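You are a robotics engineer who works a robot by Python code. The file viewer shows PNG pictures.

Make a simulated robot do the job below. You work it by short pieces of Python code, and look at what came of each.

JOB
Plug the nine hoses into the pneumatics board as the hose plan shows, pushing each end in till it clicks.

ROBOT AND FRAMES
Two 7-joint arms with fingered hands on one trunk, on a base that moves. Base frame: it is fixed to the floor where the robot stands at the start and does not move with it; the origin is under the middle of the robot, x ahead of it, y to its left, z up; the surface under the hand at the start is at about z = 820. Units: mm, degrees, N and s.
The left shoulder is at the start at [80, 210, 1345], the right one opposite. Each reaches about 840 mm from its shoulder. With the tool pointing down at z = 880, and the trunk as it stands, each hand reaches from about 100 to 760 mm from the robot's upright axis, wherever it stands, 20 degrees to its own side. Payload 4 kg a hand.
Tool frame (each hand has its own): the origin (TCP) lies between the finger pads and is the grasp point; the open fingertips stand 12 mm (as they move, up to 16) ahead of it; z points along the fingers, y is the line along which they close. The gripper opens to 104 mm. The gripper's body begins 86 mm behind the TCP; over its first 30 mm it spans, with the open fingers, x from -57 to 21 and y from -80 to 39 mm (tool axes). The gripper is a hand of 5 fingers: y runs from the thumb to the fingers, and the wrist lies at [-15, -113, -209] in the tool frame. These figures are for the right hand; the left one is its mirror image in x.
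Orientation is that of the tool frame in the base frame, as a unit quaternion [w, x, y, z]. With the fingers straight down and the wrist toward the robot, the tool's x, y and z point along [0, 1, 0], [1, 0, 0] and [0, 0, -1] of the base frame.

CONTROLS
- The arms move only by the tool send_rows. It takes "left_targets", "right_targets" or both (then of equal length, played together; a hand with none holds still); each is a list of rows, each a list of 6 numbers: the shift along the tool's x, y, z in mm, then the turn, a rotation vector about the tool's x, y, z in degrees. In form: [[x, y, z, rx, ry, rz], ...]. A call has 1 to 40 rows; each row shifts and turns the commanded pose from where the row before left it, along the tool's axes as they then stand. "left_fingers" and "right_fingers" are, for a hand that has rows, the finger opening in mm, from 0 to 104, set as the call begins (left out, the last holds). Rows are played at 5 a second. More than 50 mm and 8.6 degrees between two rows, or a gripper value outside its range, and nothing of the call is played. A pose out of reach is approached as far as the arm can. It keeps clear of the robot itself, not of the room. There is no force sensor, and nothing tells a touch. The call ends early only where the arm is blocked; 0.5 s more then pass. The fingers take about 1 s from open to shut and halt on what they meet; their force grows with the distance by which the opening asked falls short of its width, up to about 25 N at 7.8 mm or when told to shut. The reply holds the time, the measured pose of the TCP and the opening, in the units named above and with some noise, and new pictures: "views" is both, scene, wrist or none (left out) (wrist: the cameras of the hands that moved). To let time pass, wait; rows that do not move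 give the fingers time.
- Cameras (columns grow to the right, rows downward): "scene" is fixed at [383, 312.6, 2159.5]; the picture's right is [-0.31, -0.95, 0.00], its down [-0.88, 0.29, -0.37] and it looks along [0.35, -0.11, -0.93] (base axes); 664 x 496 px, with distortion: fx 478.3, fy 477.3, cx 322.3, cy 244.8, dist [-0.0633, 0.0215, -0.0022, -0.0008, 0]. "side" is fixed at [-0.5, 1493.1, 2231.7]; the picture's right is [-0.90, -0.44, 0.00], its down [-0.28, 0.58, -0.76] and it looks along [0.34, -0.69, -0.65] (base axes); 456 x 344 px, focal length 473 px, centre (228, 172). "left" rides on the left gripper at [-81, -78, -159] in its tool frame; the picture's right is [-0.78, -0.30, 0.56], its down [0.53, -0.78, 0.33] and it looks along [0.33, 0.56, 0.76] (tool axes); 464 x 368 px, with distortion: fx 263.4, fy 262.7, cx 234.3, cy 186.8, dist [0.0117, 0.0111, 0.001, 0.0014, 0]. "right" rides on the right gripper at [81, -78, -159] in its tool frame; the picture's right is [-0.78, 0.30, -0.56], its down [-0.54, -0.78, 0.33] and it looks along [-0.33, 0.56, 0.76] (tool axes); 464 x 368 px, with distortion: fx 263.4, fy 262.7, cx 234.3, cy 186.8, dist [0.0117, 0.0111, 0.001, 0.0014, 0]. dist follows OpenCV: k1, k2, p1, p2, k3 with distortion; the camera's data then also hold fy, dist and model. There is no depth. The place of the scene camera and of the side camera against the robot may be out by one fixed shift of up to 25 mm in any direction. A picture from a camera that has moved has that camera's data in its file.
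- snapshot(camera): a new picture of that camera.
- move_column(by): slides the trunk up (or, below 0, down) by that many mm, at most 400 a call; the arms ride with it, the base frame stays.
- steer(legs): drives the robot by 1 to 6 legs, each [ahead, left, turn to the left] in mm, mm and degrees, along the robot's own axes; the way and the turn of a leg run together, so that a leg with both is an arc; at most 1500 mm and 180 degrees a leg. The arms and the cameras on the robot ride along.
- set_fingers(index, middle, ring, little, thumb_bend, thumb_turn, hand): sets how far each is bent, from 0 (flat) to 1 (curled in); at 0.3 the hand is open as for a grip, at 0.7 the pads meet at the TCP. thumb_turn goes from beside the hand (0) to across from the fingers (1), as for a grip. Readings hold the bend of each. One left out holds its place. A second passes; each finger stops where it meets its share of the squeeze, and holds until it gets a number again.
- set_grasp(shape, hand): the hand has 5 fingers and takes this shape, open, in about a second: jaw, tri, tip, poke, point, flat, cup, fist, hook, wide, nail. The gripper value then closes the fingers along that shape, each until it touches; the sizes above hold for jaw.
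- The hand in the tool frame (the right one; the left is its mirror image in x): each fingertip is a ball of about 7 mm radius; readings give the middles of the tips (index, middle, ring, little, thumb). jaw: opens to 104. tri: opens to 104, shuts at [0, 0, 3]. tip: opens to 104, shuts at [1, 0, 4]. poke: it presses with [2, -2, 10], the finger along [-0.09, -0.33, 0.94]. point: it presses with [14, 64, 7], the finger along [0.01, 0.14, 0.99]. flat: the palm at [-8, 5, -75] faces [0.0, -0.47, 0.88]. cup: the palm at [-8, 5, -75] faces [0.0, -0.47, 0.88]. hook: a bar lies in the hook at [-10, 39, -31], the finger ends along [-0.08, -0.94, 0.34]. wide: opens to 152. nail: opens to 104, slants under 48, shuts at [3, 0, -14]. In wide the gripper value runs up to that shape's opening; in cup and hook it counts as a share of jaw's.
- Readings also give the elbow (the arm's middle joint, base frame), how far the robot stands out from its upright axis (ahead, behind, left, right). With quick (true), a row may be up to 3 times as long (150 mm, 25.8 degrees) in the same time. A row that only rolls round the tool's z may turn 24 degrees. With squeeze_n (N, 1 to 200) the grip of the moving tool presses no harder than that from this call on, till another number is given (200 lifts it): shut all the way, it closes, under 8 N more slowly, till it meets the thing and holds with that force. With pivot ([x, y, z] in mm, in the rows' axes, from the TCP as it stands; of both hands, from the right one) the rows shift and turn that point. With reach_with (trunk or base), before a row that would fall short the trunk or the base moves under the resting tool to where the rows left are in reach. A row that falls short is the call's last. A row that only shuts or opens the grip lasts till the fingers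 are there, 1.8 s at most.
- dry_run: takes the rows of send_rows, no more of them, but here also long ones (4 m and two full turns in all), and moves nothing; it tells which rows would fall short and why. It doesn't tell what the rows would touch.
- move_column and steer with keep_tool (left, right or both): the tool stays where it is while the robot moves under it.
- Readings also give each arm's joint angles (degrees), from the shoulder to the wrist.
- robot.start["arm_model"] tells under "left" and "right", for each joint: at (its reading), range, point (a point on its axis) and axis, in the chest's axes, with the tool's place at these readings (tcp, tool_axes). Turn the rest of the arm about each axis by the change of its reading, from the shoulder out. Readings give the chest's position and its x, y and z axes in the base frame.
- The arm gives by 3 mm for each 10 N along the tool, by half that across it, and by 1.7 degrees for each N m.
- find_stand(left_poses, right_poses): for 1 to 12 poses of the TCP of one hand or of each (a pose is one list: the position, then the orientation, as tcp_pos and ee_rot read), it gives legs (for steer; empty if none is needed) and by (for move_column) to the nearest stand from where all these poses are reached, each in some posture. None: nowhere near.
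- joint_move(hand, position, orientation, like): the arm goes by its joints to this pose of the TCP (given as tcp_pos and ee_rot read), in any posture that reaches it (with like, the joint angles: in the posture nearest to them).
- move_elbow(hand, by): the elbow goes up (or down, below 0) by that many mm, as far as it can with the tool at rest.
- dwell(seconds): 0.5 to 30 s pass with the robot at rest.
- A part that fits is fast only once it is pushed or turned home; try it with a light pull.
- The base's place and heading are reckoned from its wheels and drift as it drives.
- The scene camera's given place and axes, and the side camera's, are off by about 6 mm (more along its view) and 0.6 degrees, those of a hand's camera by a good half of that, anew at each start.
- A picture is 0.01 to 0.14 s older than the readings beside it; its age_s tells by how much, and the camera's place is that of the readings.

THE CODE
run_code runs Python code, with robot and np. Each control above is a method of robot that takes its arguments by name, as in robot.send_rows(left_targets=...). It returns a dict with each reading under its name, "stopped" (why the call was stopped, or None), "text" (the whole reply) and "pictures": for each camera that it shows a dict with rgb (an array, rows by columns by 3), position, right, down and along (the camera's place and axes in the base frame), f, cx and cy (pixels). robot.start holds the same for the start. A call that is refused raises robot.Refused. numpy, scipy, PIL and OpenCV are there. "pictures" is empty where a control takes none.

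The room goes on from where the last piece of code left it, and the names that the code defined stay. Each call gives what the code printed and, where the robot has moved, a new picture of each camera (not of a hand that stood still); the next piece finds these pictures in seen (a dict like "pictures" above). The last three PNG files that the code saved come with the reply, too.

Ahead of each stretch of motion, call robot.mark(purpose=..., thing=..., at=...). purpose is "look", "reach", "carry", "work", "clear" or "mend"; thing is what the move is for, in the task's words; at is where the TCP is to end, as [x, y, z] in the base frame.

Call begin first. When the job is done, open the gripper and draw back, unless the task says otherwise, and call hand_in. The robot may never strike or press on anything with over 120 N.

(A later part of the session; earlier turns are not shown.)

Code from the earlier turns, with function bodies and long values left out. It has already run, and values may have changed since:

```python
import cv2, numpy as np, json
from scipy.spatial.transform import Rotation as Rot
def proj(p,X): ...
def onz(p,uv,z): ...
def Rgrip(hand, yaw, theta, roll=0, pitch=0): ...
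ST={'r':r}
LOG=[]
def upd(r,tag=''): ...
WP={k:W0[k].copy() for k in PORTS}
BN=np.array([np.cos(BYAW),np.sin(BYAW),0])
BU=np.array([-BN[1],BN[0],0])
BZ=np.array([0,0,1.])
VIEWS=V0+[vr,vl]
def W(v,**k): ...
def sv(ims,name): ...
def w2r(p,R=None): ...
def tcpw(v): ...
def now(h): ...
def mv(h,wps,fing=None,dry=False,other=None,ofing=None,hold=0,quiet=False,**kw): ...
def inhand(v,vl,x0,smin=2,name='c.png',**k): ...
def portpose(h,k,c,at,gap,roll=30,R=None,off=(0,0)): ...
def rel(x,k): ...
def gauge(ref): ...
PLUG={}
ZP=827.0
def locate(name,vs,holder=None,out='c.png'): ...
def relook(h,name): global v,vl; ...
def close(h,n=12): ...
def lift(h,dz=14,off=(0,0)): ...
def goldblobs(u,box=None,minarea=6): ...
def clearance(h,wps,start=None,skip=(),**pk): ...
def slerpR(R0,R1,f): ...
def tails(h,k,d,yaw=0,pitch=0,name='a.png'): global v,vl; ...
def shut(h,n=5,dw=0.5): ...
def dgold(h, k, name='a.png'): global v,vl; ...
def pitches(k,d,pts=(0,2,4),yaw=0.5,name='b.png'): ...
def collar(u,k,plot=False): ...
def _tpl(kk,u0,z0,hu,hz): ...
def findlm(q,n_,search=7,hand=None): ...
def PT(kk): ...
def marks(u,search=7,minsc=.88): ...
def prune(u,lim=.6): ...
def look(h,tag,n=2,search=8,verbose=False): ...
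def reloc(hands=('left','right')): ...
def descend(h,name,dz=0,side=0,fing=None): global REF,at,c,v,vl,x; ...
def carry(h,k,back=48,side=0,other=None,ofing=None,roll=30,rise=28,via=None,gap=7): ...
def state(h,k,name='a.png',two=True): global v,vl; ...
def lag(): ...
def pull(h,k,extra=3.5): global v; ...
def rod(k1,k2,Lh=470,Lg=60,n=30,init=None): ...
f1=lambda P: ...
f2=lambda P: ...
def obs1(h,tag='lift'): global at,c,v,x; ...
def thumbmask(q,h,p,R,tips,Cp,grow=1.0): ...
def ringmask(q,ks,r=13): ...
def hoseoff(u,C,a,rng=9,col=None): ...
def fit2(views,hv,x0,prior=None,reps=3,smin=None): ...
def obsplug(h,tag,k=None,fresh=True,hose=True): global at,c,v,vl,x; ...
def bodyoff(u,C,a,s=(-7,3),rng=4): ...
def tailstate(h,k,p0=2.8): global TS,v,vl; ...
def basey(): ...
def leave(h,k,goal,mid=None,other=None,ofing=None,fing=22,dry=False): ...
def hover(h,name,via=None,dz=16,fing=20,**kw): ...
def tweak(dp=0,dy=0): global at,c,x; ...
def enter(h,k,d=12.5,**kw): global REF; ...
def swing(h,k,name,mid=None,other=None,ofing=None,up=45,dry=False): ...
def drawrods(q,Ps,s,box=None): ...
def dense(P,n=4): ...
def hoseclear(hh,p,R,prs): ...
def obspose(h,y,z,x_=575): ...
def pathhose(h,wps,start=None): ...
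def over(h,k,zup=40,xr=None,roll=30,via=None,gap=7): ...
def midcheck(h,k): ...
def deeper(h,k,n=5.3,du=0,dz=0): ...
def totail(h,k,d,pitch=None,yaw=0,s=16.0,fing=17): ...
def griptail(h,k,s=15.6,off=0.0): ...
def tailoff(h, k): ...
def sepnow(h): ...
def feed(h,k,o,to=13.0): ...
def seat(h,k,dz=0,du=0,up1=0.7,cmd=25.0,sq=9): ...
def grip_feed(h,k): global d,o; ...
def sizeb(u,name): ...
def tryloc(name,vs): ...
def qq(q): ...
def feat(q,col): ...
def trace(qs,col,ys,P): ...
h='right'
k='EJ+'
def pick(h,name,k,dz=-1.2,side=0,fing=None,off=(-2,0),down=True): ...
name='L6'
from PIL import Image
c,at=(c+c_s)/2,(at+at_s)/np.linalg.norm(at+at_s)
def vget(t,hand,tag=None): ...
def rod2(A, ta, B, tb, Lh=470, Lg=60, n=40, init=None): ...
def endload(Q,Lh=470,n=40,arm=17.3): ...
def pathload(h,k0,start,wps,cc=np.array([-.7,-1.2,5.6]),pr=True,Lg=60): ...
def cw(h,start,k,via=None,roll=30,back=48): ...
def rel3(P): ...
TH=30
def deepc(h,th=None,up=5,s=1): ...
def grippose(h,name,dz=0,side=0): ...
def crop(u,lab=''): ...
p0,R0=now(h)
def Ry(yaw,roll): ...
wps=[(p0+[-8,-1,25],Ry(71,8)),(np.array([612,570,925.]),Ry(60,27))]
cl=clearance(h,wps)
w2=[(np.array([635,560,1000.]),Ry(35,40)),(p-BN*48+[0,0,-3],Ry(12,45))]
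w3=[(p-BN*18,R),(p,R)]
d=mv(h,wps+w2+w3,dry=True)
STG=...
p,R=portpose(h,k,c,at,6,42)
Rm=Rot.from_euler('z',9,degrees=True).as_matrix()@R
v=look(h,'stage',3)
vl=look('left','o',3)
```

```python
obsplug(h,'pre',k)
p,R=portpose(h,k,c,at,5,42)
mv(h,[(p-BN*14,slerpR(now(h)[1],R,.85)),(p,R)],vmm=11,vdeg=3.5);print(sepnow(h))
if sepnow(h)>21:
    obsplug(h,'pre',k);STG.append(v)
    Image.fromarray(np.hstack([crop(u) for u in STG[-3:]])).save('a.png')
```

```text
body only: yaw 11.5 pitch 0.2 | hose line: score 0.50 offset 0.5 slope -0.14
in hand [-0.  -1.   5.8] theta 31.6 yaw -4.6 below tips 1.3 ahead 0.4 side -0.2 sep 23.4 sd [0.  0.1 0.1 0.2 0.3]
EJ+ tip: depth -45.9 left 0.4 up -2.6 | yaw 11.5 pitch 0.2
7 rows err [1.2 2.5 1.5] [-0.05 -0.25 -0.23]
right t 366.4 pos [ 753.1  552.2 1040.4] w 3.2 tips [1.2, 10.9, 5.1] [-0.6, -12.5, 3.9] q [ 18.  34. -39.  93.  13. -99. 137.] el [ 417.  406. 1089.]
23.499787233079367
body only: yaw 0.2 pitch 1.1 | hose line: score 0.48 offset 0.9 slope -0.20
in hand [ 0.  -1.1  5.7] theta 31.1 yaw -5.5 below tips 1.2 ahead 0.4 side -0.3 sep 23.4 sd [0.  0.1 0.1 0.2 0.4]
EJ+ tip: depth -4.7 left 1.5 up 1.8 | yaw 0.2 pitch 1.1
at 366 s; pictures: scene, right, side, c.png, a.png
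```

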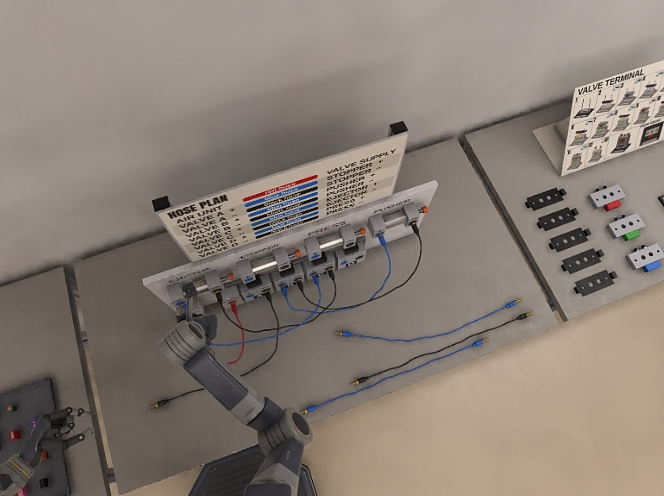

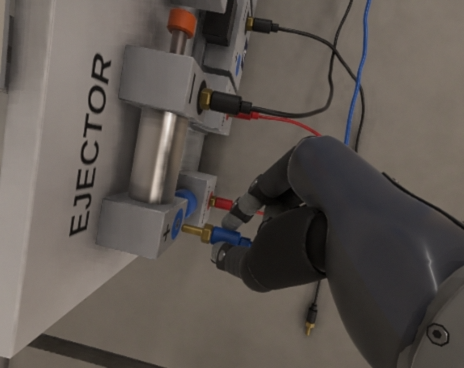

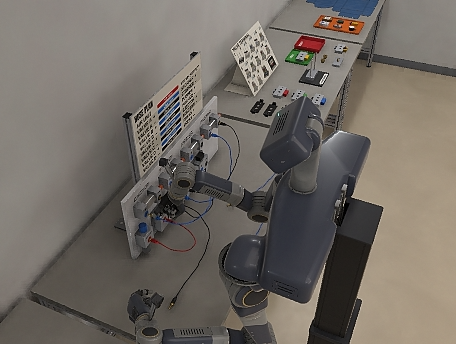

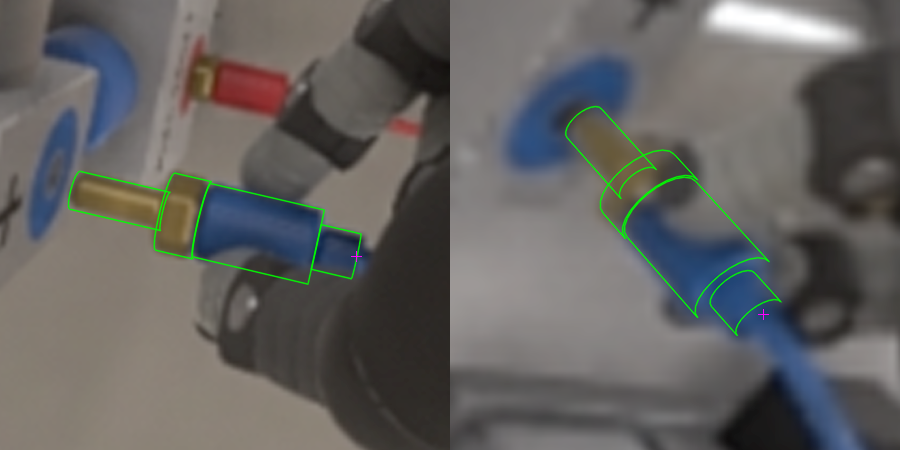

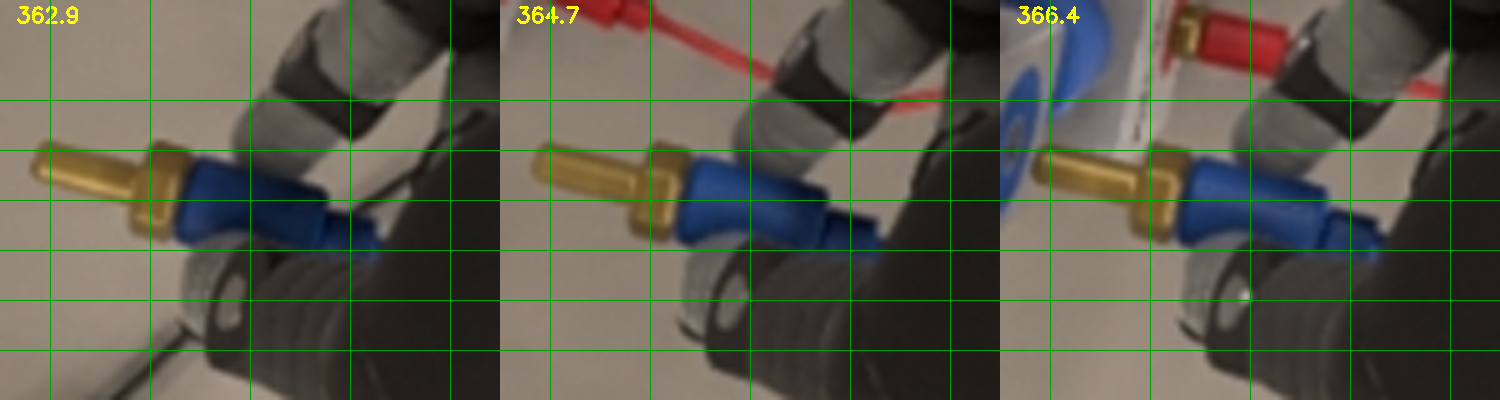

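```python
p0,R0=now(h);p1,R1=portpose(h,k,c,at,2.0,R=R0)
robot.mark(purpose='work',thing='push hose end into '+k,at=[float(t) for t in w2r(p1+BN*9)])
mv(h,[(p1,R1)],vmm=2.5,vdeg=2.5,ease=False)
obsplug(h,'pre',k)
```

```text
2 rows err [ 0.7 -2.3 -0.6] [-0.11 -0.13  0.01]
right t 367.1 pos [ 755.5  547.4 1038.2] w 2.6 tips [1.2, 10.9, 5.1] [-0.6, -12.5, 3.9] q [  17.   36.  -38.   91.   14. -100.  137.] el [ 419.  405. 1092.]
body only: yaw 0.6 pitch 0.7 | hose line: score 0.48 offset 1.2 slope -0.26
in hand [-0.2 -0.8  6.3] theta 31.0 yaw -6.2 below tips 1.8 ahead 0.5 side -0.0 sep 23.4 sd [0.1 0.1 0.1 0.3 0.5]
EJ+ tip: depth -1.1 left -0.6 up -1.1 | yaw 0.6 pitch 0.7
at 368 s; pictures: scene, right, side, c.png
```

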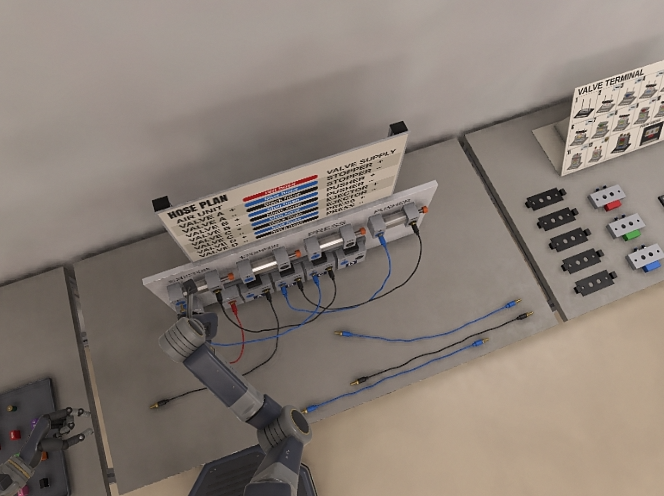

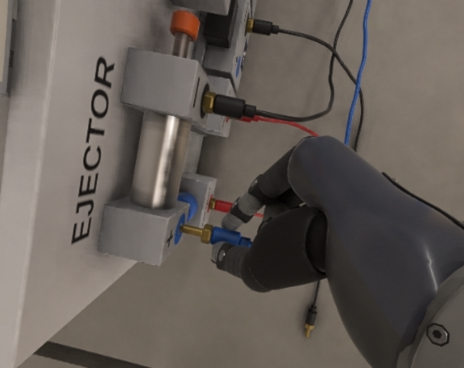

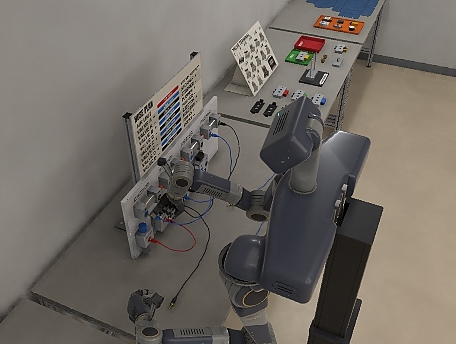

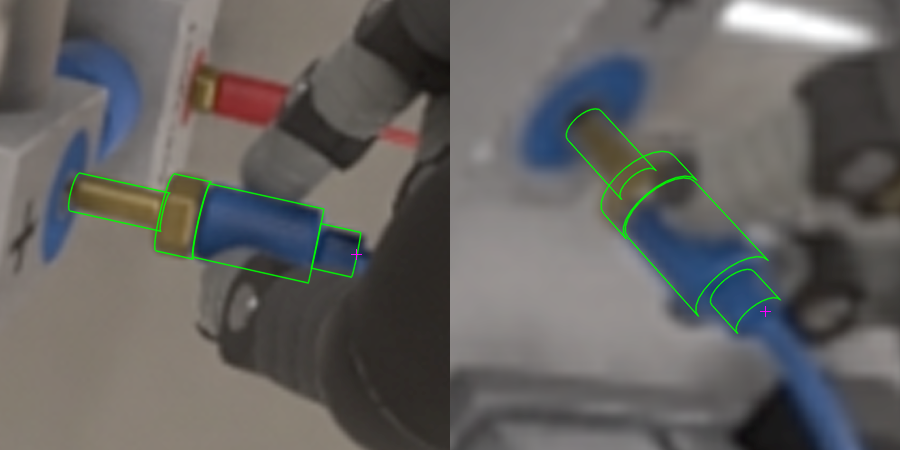

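```python
REF=ST['r']['chest axes'];p0,R0=now(h)
D=[BN*0.8+BU*0.45+BZ*0.95,BN*2.3,BN*2.6,BN*2.6]
rows=[[float(t) for t in R0.T@d_]+[0,0,0] for d_ in D]
upd(robot.send_rows(right_targets=rows,views='none'),'enter');d=state(h,k)
```

```text
EJ+ depth 2.1 | tips behind centre -3.2 left -2.4 up 2.7 sep 10.6 tilt x1e4: 1  side 0 [195.5, 677.5, 1344.7]
  hose line score 0.01 -> tail up 6.8 (pitch -8.1) slope 0.30
at 371 s; pictures: scene, right, side, a.png
```

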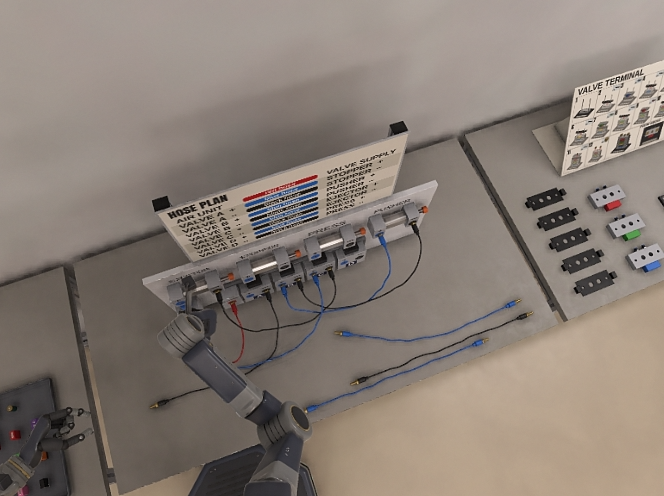

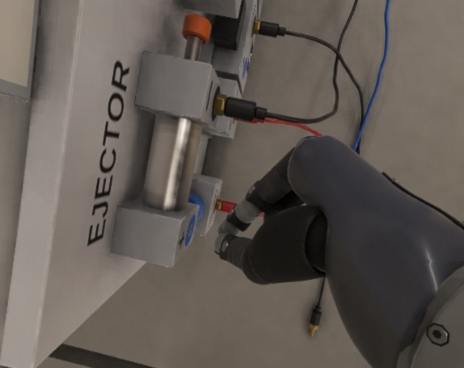

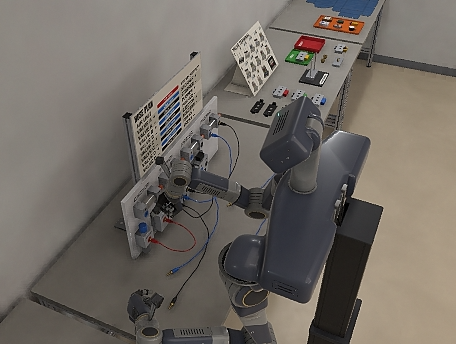

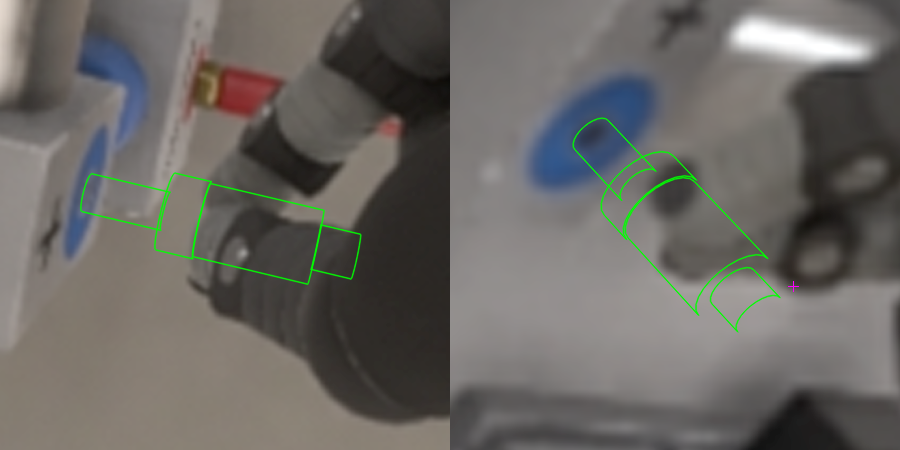

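```python
for e in LOG[-4:]: print(e[0],e[1]['t'],e[1]['right_tcp_pos'],e[1]['right_bend'],e[1]['right_gripper_width'])
pw,Rw=tcpw(v);a=Rw@at;x_=np.r_[pw+Rw@c,np.degrees(np.arctan2(a[1],a[0])),np.degrees(np.arcsin(a[2]))];rel(x_,k);print(list(v['obs']),list(vl['obs']))
for t in (364.7,366.4):
    u=vget(t,'right');print(t,list(u['obs']),np.round(u['dv'],2))
us=[u for u in VIEWS if u.get('t',0)>366.5]
for u in us: print(u['t'],u['hand'],u['tag'],list(u['obs']),np.round(u['dv'],2))
# port centre as seen vs. model, in the last two pairs of views
ims=[]
for u in us[:4]:
    uv=proj(W(u),WP[k])[0];r=18
    im=cv2.getRectSubPix(np.ascontiguousarray(u['rgb']).astype(np.float32),(2*r+1,2*r+1),(float(uv[0]),float(uv[1])))
    im=cv2.resize(np.clip(im*1.3,0,255).astype(np.uint8),None,fx=11,fy=11,interpolation=cv2.INTER_CUBIC).copy()
    th=np.linspace(0,2*np.pi,40)
    for rad in (3.5,11.3):
        for q_ in proj(W(u),WP[k]+rad*(np.outer(np.cos(th),BU)+np.outer(np.sin(th),BZ))): cv2.circle(im,tuple(int(t) for t in ((q_-uv+r+.5)*11)),1,(0,255,0),-1)
    ims.append(im)
Image.fromarray(np.hstack(ims)).save('a.png')
q=W(vl)
for cen,pts in goldblobs(vl): print(np.round(cen,1),np.round(onz(q,cen,ZP),1))
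sv([cv2.resize(vl['rgb'],None,fx=2,fy=2,interpolation=cv2.INTER_CUBIC)],'c.png')
```

```text
move right 364.7 [712.5, 542.8, 1037.3] [0.64, 0.97, 0.99, 1.0, 0.68, 1.0] 3.2
move right 366.4 [753.1, 552.2, 1040.4] [0.64, 0.97, 0.99, 1.0, 0.68, 1.0] 3.2
move right 367.1 [755.5, 547.4, 1038.2] [0.64, 0.97, 0.99, 1.0, 0.68, 1.0] 2.6
enter 371.0 [762.8, 549.2, 1040.1] [0.7, 1.0, 1.0, 1.0, 0.7, 1.0] 0.1
EJ+ tip: depth 6.2 left -0.3 up 0.5 | yaw 0.6 pitch 0.5
['mEJ+', 'mEJ-'] ['D-', 'EJ+', 'mAIR', 'mSUP', 'mEJ+', 'lA']
364.7 ['EJ+', 'mAIR', 'mA+', 'mEJ+', 'mEJ-', 'lA'] [-0.98 -1.04  0.23 -0.06 -0.05  0.04]
366.4 ['EJ+', 'mA+', 'mEJ+', 'mEJ-'] [ 0.03 -1.21  0.19 -0.06 -0.01  0.01]
367.1 right pre ['mEJ+', 'mEJ-'] [ 0.88 -1.36  0.43 -0.05 -0.02  0.06]
367.1 left pre o ['D-', 'mAIR', 'mSUP', 'mEJ+', 'lA'] [0.34 0.69 0.25 0.02 0.02 0.07]
371.0 right seat ['mEJ+', 'mEJ-'] [-0.23 -0.36  0.39 -0.    0.   -0.02]
371.0 left o ['D-', 'EJ+', 'mAIR', 'mSUP', 'mEJ+', 'lA'] [ 0.65  0.64 -0.02  0.01  0.04  0.06]
[366.4 161. ] [880.7 196.2 827. ]
[281.7 231.8] [678.7 620.4 827. ]
[424.2 231.6] [636.1 197.4 827. ]
[240.5 284. ] [602.6 736.  827. ]
[444.7 320.4] [465.2 355.2 827. ]
at 371 s; pictures: a.png, c.png
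```

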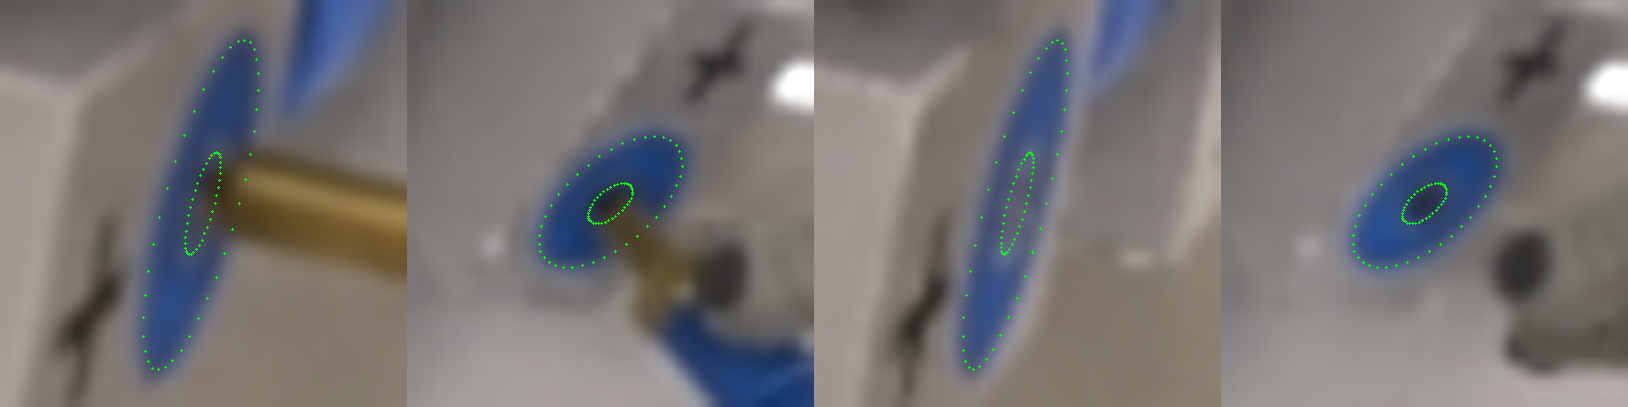

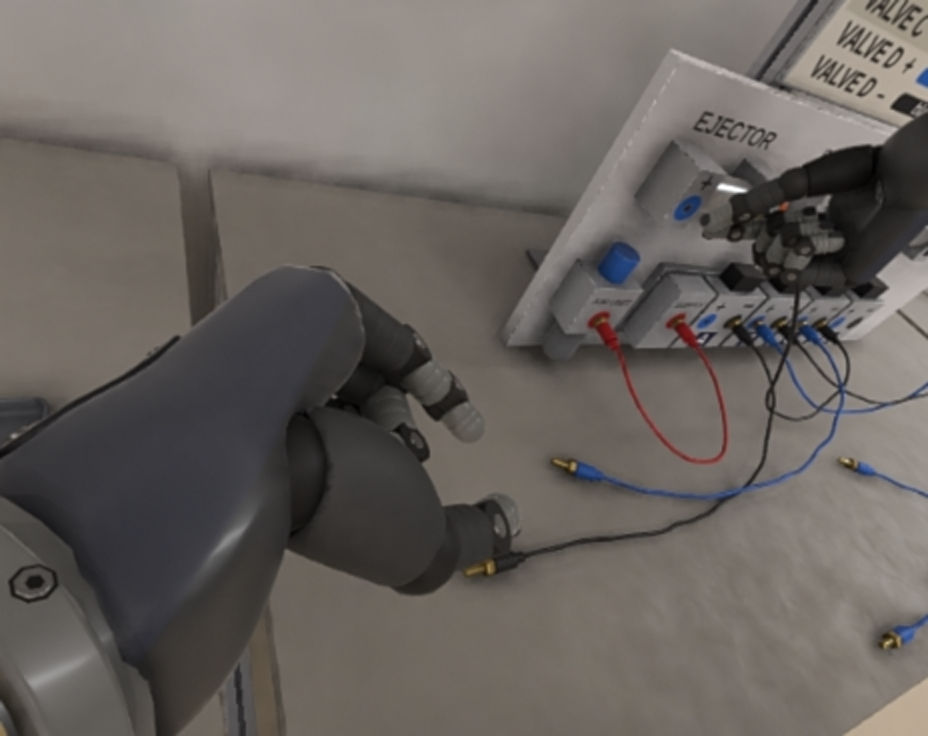

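```python
PLUG['L6']=np.array([670.,604,827,62]);x=locate('L6',[vl],out='a.png')
SG=3.0
p,R=grippose(h,name,16);p0,R0=now(h)
wps=[(p0-BN*14,R0),(np.array([672,588,1020.]),slerpR(R0,R,.45)),(p+[-14,14,60],R),(p,R)]
pathhose(h,wps);cl=clearance(h,wps);d=mv(h,wps,dry=True)
if 'every row' in d['text'] and cl>3:
    robot.mark(purpose='mend',thing='blue hose end that fell, for EJECTOR +',at=[float(t) for t in w2r(grippose(h,name)[0])])
    mv(h,wps,fing=19,squeeze_n=5);relook(h,name)
```

```text
plug [669.9  603.01 826.96  64.35   0.01] sd [0.13 0.19 0.15 0.64 0.2 ] rms 6.3
L6 moved by [-0.1 -1.  -0.   2.4]
right hose clearance along path [44, 52, 61, 70, 77, 81, 83, 85, 85, 73, 59, 37, 11, -7, 1]
clear: board (25.9, 0, 4) table 17 other hand 169 plugs (40.2, 'EJ-', 0, 2)
15 rows: every row is in reach
15 rows err [0.9 1.1 0.4] [ 0.27 -0.29 -0.28]
right t 374.5 pos [673.4 591.2 848.6] w 19.3 tips [0.1, 16.3, 3.7] [0.4, -17.0, 3.0] q [ 44.  -6. -55.  86.  -8. -37.  50.] el [ 225.  485. 1050.]
plug [670.27 603.53 827.01  64.18   0.  ] sd [0.09 0.04 0.15 0.26 0.2 ] rms 7.0
L6 moved by [ 0.4  0.5  0.1 -0.2]
at 374 s; pictures: scene, right, side, a.png, c.png
```

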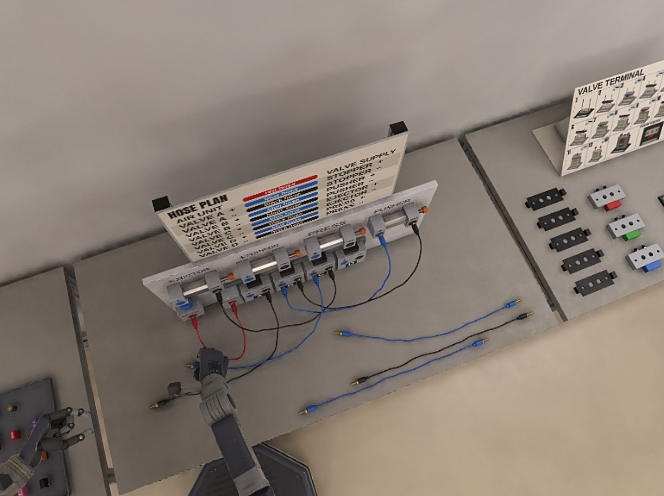

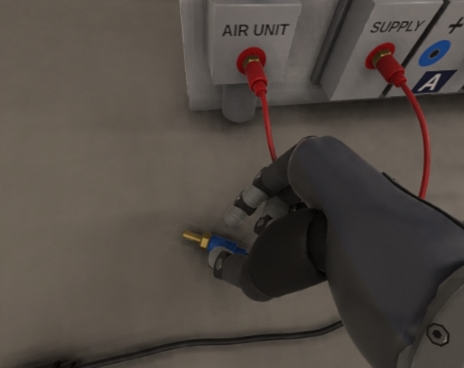

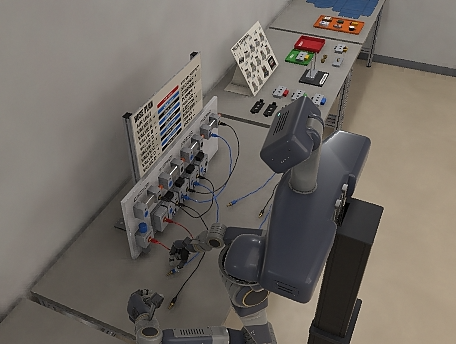

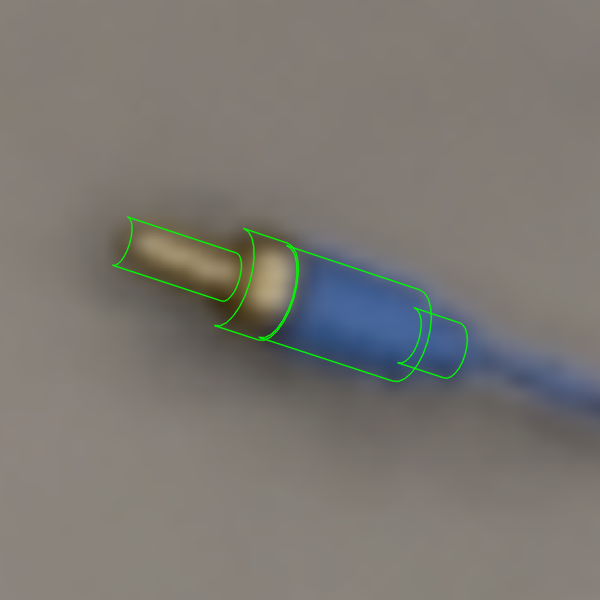

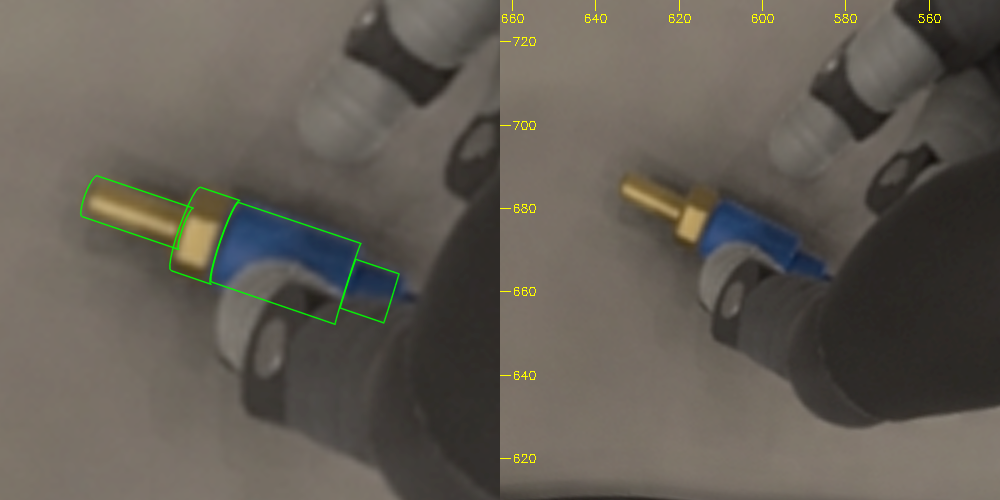

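```python
descend(h,name,-2.4)
pw,Rw=tcpw(v)
for i in (0,4): print(i,np.round(pw+Rw@v['tips'][i],1))
m=(v['tips'][0]+v['tips'][4])/2
print('along',(c-m)@at,'side',(c-m)[1],'touch',lag()*2.9)
Image.fromarray(np.hstack([crop(vget(t,'right'),'down') for t in (339.7,356.5)]+[crop(v,'now')])).save('a.png')
```

```text
3 rows err [-1.6  1.   2.9] [ 0.15 -0.36 -0.04]
right t 375.4 pos [671.2 591.6 832.7] w 19.7 tips [-0.1, 15.0, 4.3] [0.4, -17.0, 3.0] q [ 44.  -7. -54.  82.  -9. -33.  50.] el [ 226.  490. 1052.]
tilt x1e4: 2  side -1 [196.3, 678.1, 1345.9]
FEW LANDMARKS right []
tcp [-3.1  1.4  2.4] z 832.2
plug [667.5  603.76 827.07  64.33  -0.01] sd [0.08 0.03 0.14 0.18 0.19] rms 7.8
in hand [0.9 0.3 6.4] theta 30.4 yaw -0.2 below tips 2.0 ahead 2.0 side 1.3 sep 32.0
0 [680.  595.6 828. ]
4 [651.1 609.3 830.3]
along 2.0085657882712757 side 1.2568218388612729 touch 2.000000000000001
at 375 s; pictures: scene, right, side, c.png, a.png
```

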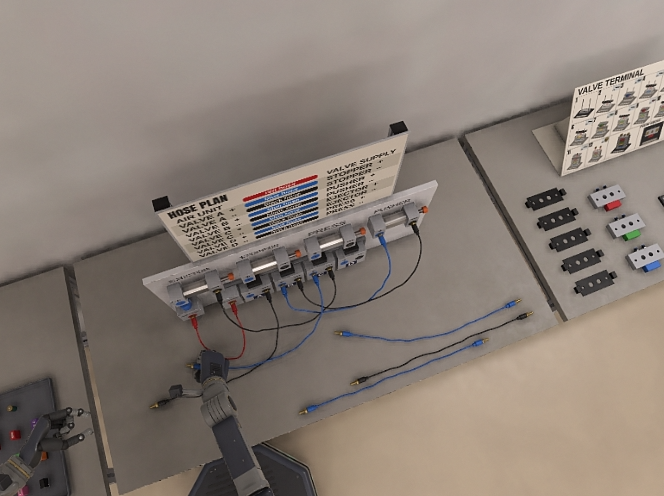

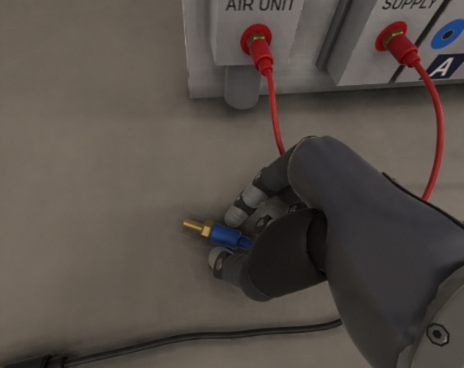

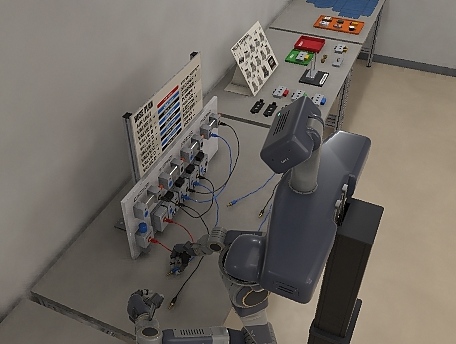

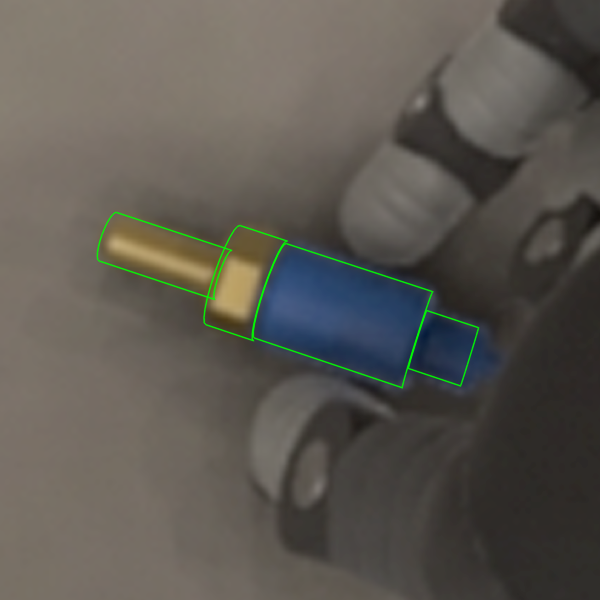

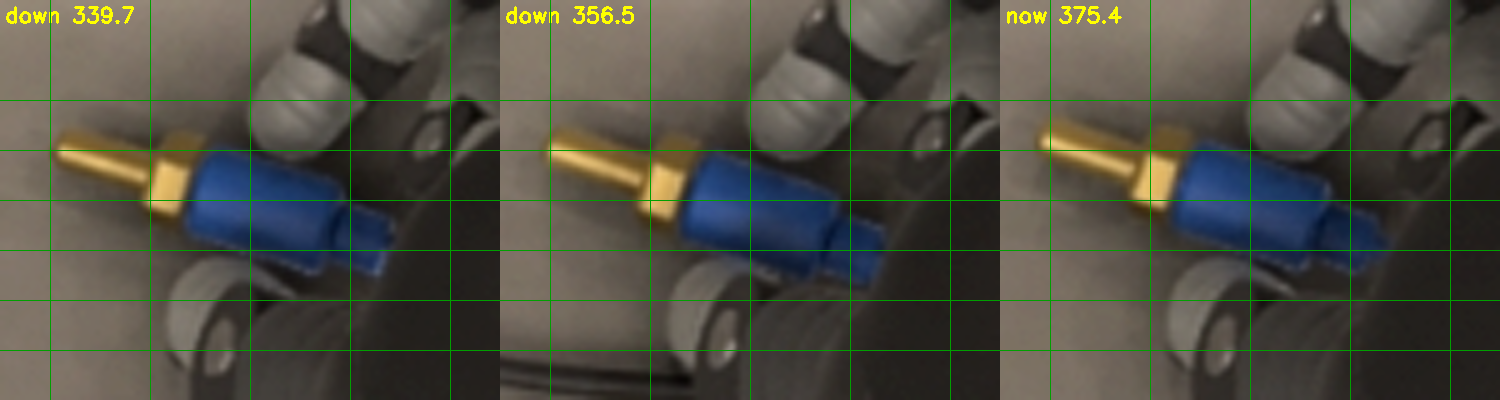

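```python
p0,R0=now(h)
mv(h,[(p0+R0[:,1]*1.0+[0,0,-1.5],R0)],ease=False,quiet=True);gauge(REF)
v=look(h,'down');x,c,at=inhand(v,None,np.r_[PLUG[name],0],smin=None,prior=lambda x:np.array([(x[2]-ZP)/.15,x[4]/.2]))
shut(h,5);print(sepnow(h));gauge(REF)
if sepnow(h)>22:
    robot.mark(purpose='carry',thing='blue hose end to EJECTOR +',at=[float(t) for t in w2r(WP[k]-BN*42)])
    p0,R0=now(h);lift(h,14,off=(-5,1));obs1(h);STG=[v]
    Image.fromarray(np.hstack([crop(vget(359.4,'right'),'try4'),crop(v,'now')])).save('a.png')
```

```text
1 rows err [1.1 0.7 1.8] [ 0.01 -0.02  0.07]
tilt x1e4: 6  side -1 [196.0, 677.7, 1344.8]
FEW LANDMARKS right []
plug [669.4  604.49 827.04  64.59  -0.06] sd [0.08 0.03 0.14 0.19 0.19] rms 7.8
in hand [ 1.  -0.5  6.1] theta 30.4 yaw -0.5 below tips 1.6 ahead 2.3 side 0.2 sep 31.5
right t 377.2 pos [672.  592.1 832.5] w 10.0 tips [1.1, 11.9, 4.0] [0.2, -12.9, 3.4] q [ 44.  -6. -54.  82.  -9. -33.  50.] el [ 228.  487. 1050.]
[0.66, 0.96, 0.98, 0.99, 0.66, 1.0]
24.8235775020443
tilt x1e4: 2  side 0 [196.4, 677.5, 1345.8]
3 rows err [ 0.3  0.2 -3.4] [0.02 0.53 0.24]
right t 378.2 pos [667.3 593.4 843.1] w 7.6 tips [1.1, 11.9, 4.0] [0.2, -12.9, 3.4] q [ 44.  -8. -53.  85.  -9. -36.  49.] el [ 217.  495. 1051.]
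plug [665.1  605.72 838.3   66.6    0.01] sd [0.15 0.04 0.29 0.3  0.36] rms 6.9
in hand [ 1.6 -1.   6.6] theta 30.3 yaw -2.5 below tips 2.0 ahead 2.3 side -0.5 sep 24.8
at 378 s; pictures: scene, right, side, c.png, a.png
```

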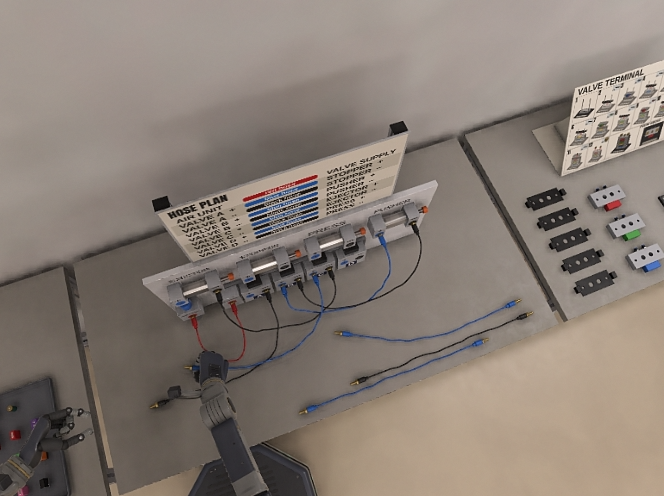

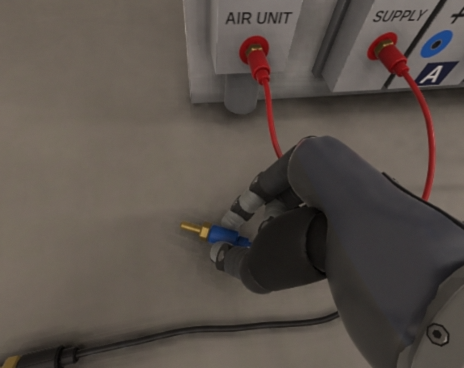

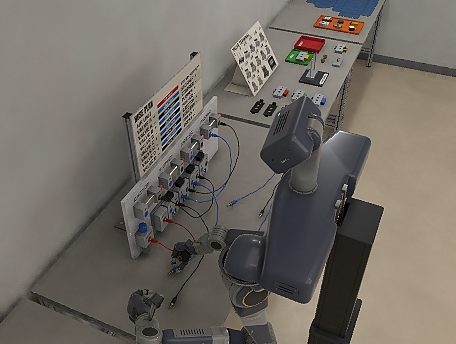

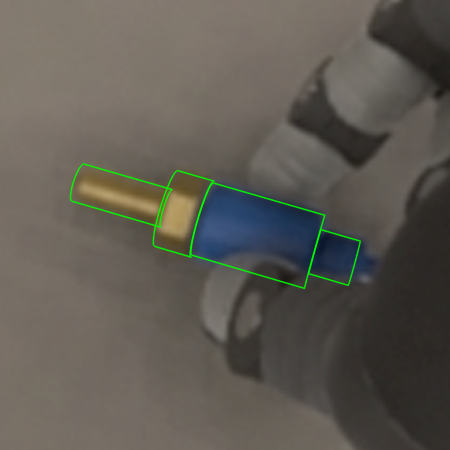

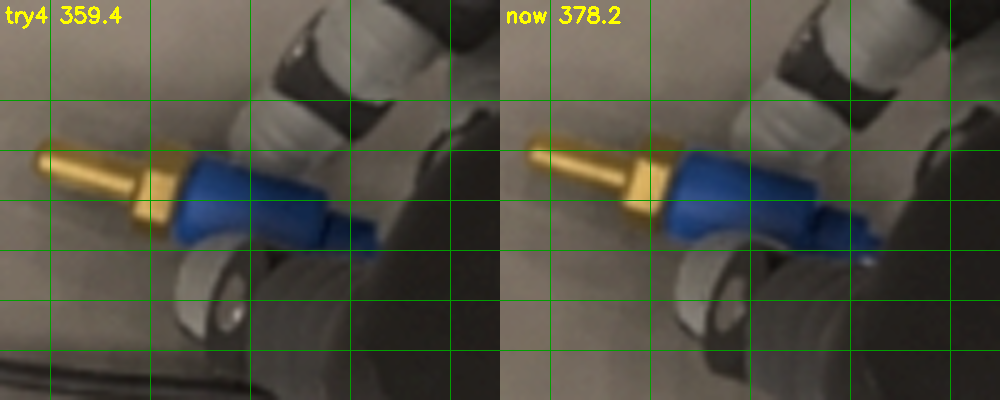

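```python
p0,R0=now(h)
wps=[(p0+[-12,-1,25],Ry(64,8)),(np.array([628,578,925.]),Ry(56,28))]
pathhose(h,wps);cl=clearance(h,wps);d=mv(h,wps,dry=True)
if 'every row' in d['text'] and cl>3:
    mv(h,wps,vmm=22,vdeg=6,squeeze_n=8.5);print(sepnow(h),ST['r']['right_bend']);c_s,at_s=c.copy(),at.copy();obsplug(h,'stage');STG.append(v)
    Image.fromarray(np.hstack([crop(u) for u in STG])).save('a.png')
```

```text
right hose clearance along path [-1, -5, 13, 29, 39, 41]
clear: board (100.8, 0, 3) table 18 other hand 175 plugs (60.0, 'AIR', 0, 3)
6 rows: every row is in reach
7 rows err [-1.1  0.5  1.9] [-0.09  0.21  0.37]
right t 380.0 pos [630.3 571.6 926.9] w 6.3 tips [0.9, 11.6, 4.7] [-1.2, -13.2, 2.5] q [ 45.   3. -52. 102.  12. -79.  59.] el [ 261.  451. 1043.]
24.985795964907737 [0.65, 0.99, 1.0, 1.0, 0.67, 1.0]
FEW LANDMARKS right ['mAIR']
body only: yaw 57.5 pitch 0.8 | hose line: score 0.21 offset 0.4 slope -0.04
in hand [ 1.3 -0.9  6.4] theta 30.4 yaw -3.3 below tips 1.7 ahead 2.6 side -0.1 sep 24.8 sd [0.  0.1 0.1 0.2 0.5]
at 380 s; pictures: scene, right, side, c.png, a.png
```

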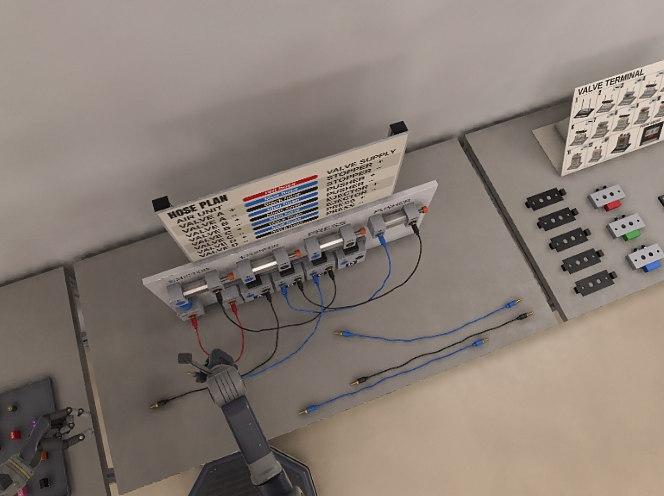

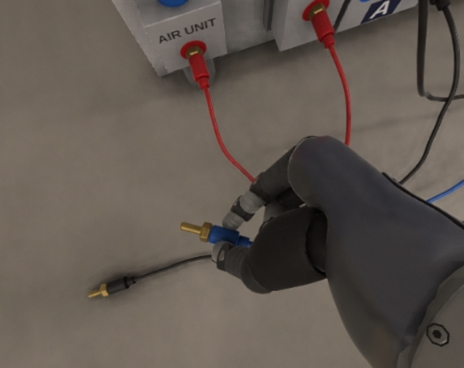

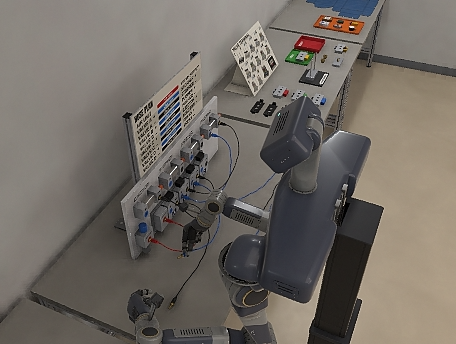

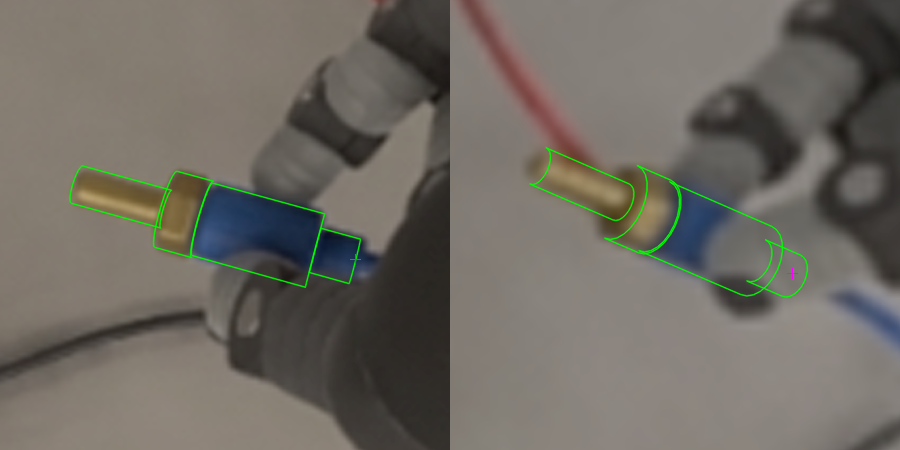

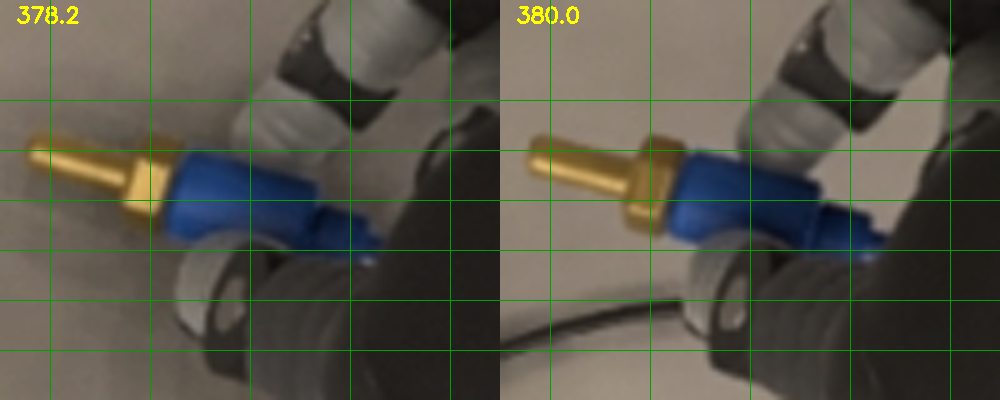

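```python
def enter(h,k,d=8.5,sq=None,g0=3.2):
    global REF
    REF=ST['r']['chest axes'];p0,R0=now(h)
    p1,R1=portpose(h,k,c,at,g0,R=R0);p2,_=portpose(h,k,c,at,-d,R=R0)
    robot.mark(purpose='work',thing='push hose end into '+k,at=[float(t) for t in w2r(p2)])
    kw={} if sq is None else dict(squeeze_n=sq)
    mv(h,[(p1,R1),(p1+BN*2.5,R1),(p2,R1)],vmm=3.2,vdeg=2.5,ease=False,quiet=True,**kw);return state(h,k)
at_=Rot.from_rotvec(np.radians(-1.3)*np.array([-np.sin(np.radians(TH)),0,np.cos(np.radians(TH))])).as_matrix()@at;print(np.degrees(np.arcsin(at_[1])))
p,R=portpose(h,k,c,at_,5.5,46)
wps=[(np.array([655,566,1003.]),Ry(31,40)),(p-BN*42+[0,-3,-2],Rot.from_euler('z',9,degrees=True).as_matrix()@R),(p-BN*12,R),(p,R)]
pathhose(h,wps);cl=clearance(h,wps);d=mv(h,wps,dry=True)
if 'every row' in d['text'] and cl>3:
    mv(h,wps,vmm=23,vdeg=7);print(sepnow(h))
    if sepnow(h)>21:
        e=obsplug(h,'pre',k);STG.append(v);Image.fromarray(np.hstack([crop(u) for u in STG])).save('b.png')
        if e[0]<-2.5 and max(abs(e[1]),abs(e[2]))<4: d=enter(h,k,8.6);print(LOG[-2][1]['t'],LOG[-1][1]['t'])
```

```text
-4.629502606040436
right hose clearance along path [49, 56, 52, 50, 50, 52, 52, 51, 47, 43, 37]
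clear: board (31.6, 10, 4) table 96 other hand 240 plugs (38.7, 'EJ-', 10, 3)
11 rows: every row is in reach
12 rows err [ 1.6 -2.1 -0.6] [ 0.19  0.2  -0.31]
right t 383.0 pos [ 751.5  547.5 1038.1] w 6.3 tips [0.9, 11.6, 4.7] [-0.6, -11.2, 2.9] q [ 21.  35. -40.  93.  19. -98. 136.] el [ 412.  393. 1090.]
22.920078533896866
body only: yaw 2.7 pitch -1.4 | hose line: score 0.47 offset -0.4 slope -0.18
in hand [ 1.2 -0.5  5.6] theta 33.3 yaw -5.8 below tips 1.0 ahead 1.9 side -0.7 sep 22.8 sd [0.  0.1 0.1 0.3 0.4]
EJ+ tip: depth -4.8 left -1.7 up -0.9 | yaw 2.7 pitch -1.4
5 rows err [-3.2 -0.3 -1.1] [-0.3  -0.18 -0.11]
EJ+ depth 4.6 | tips behind centre 1.0 left -0.8 up -0.4 sep 23.3 tilt x1e4: 6  side 0 [194.5, 677.2, 1343.8]
  hose line score 0.49 -> tail up -1.0 (pitch 1.3) slope -0.22
383.0 384.5
at 385 s; pictures: scene, right, side, c.png, b.png, a.png
```

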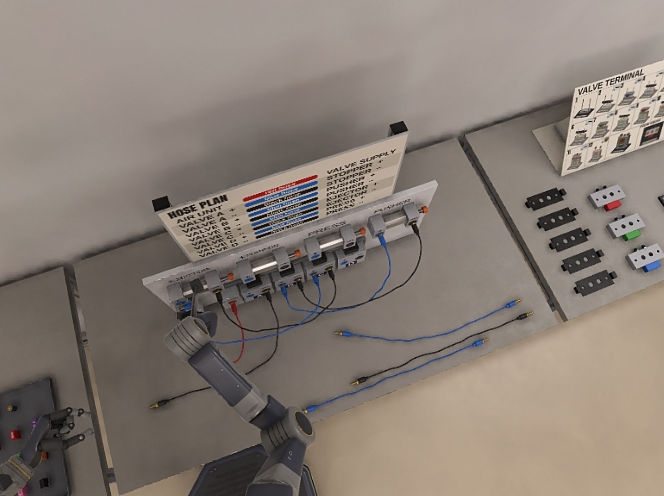

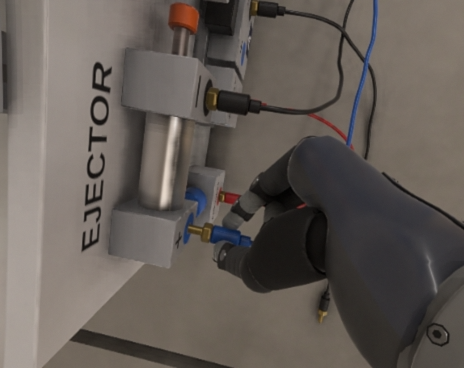

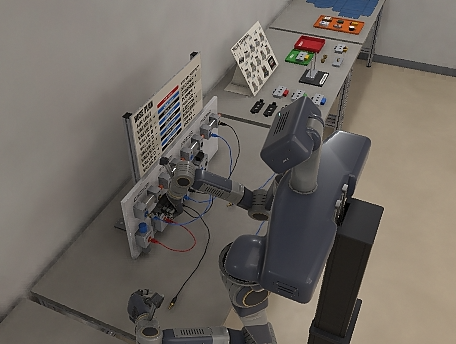

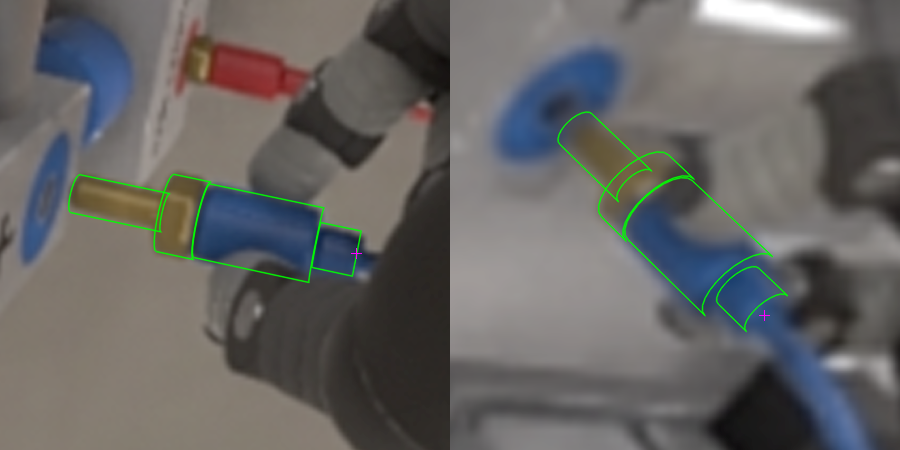

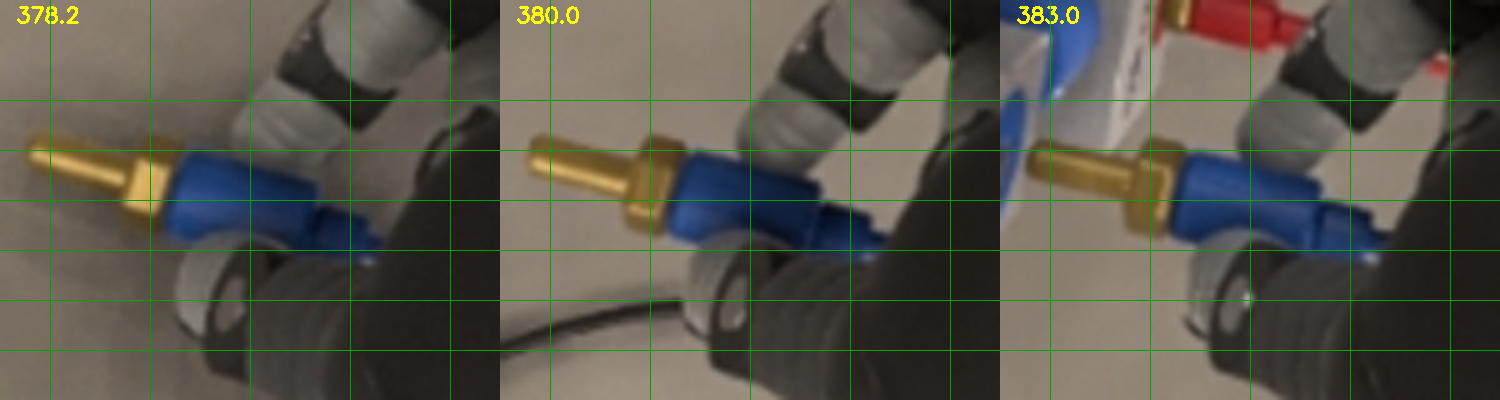

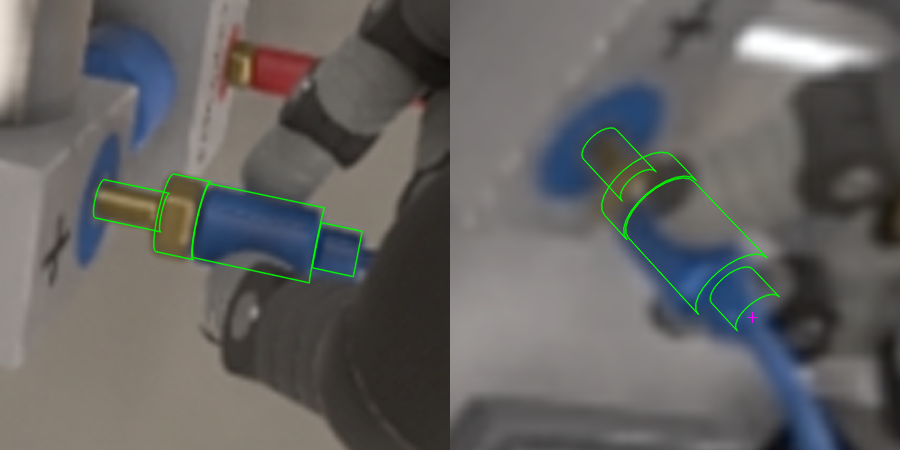

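```python
d=deeper(h,k,3.8,du=0.4,dz=0.9)
```

```text
2 rows err [ 0.5 -0.4  0.4] [-0.08  0.03 -0.14]
EJ+ depth 8.0 | tips behind centre 0.6 left 0.4 up 0.1 sep 21.8 tilt x1e4: 5  side 0 [194.8, 677.3, 1343.8]
  hose line score 0.50 -> tail up -0.7 (pitch 1.0) slope -0.22
at 386 s; pictures: scene, right, side, a.png
```

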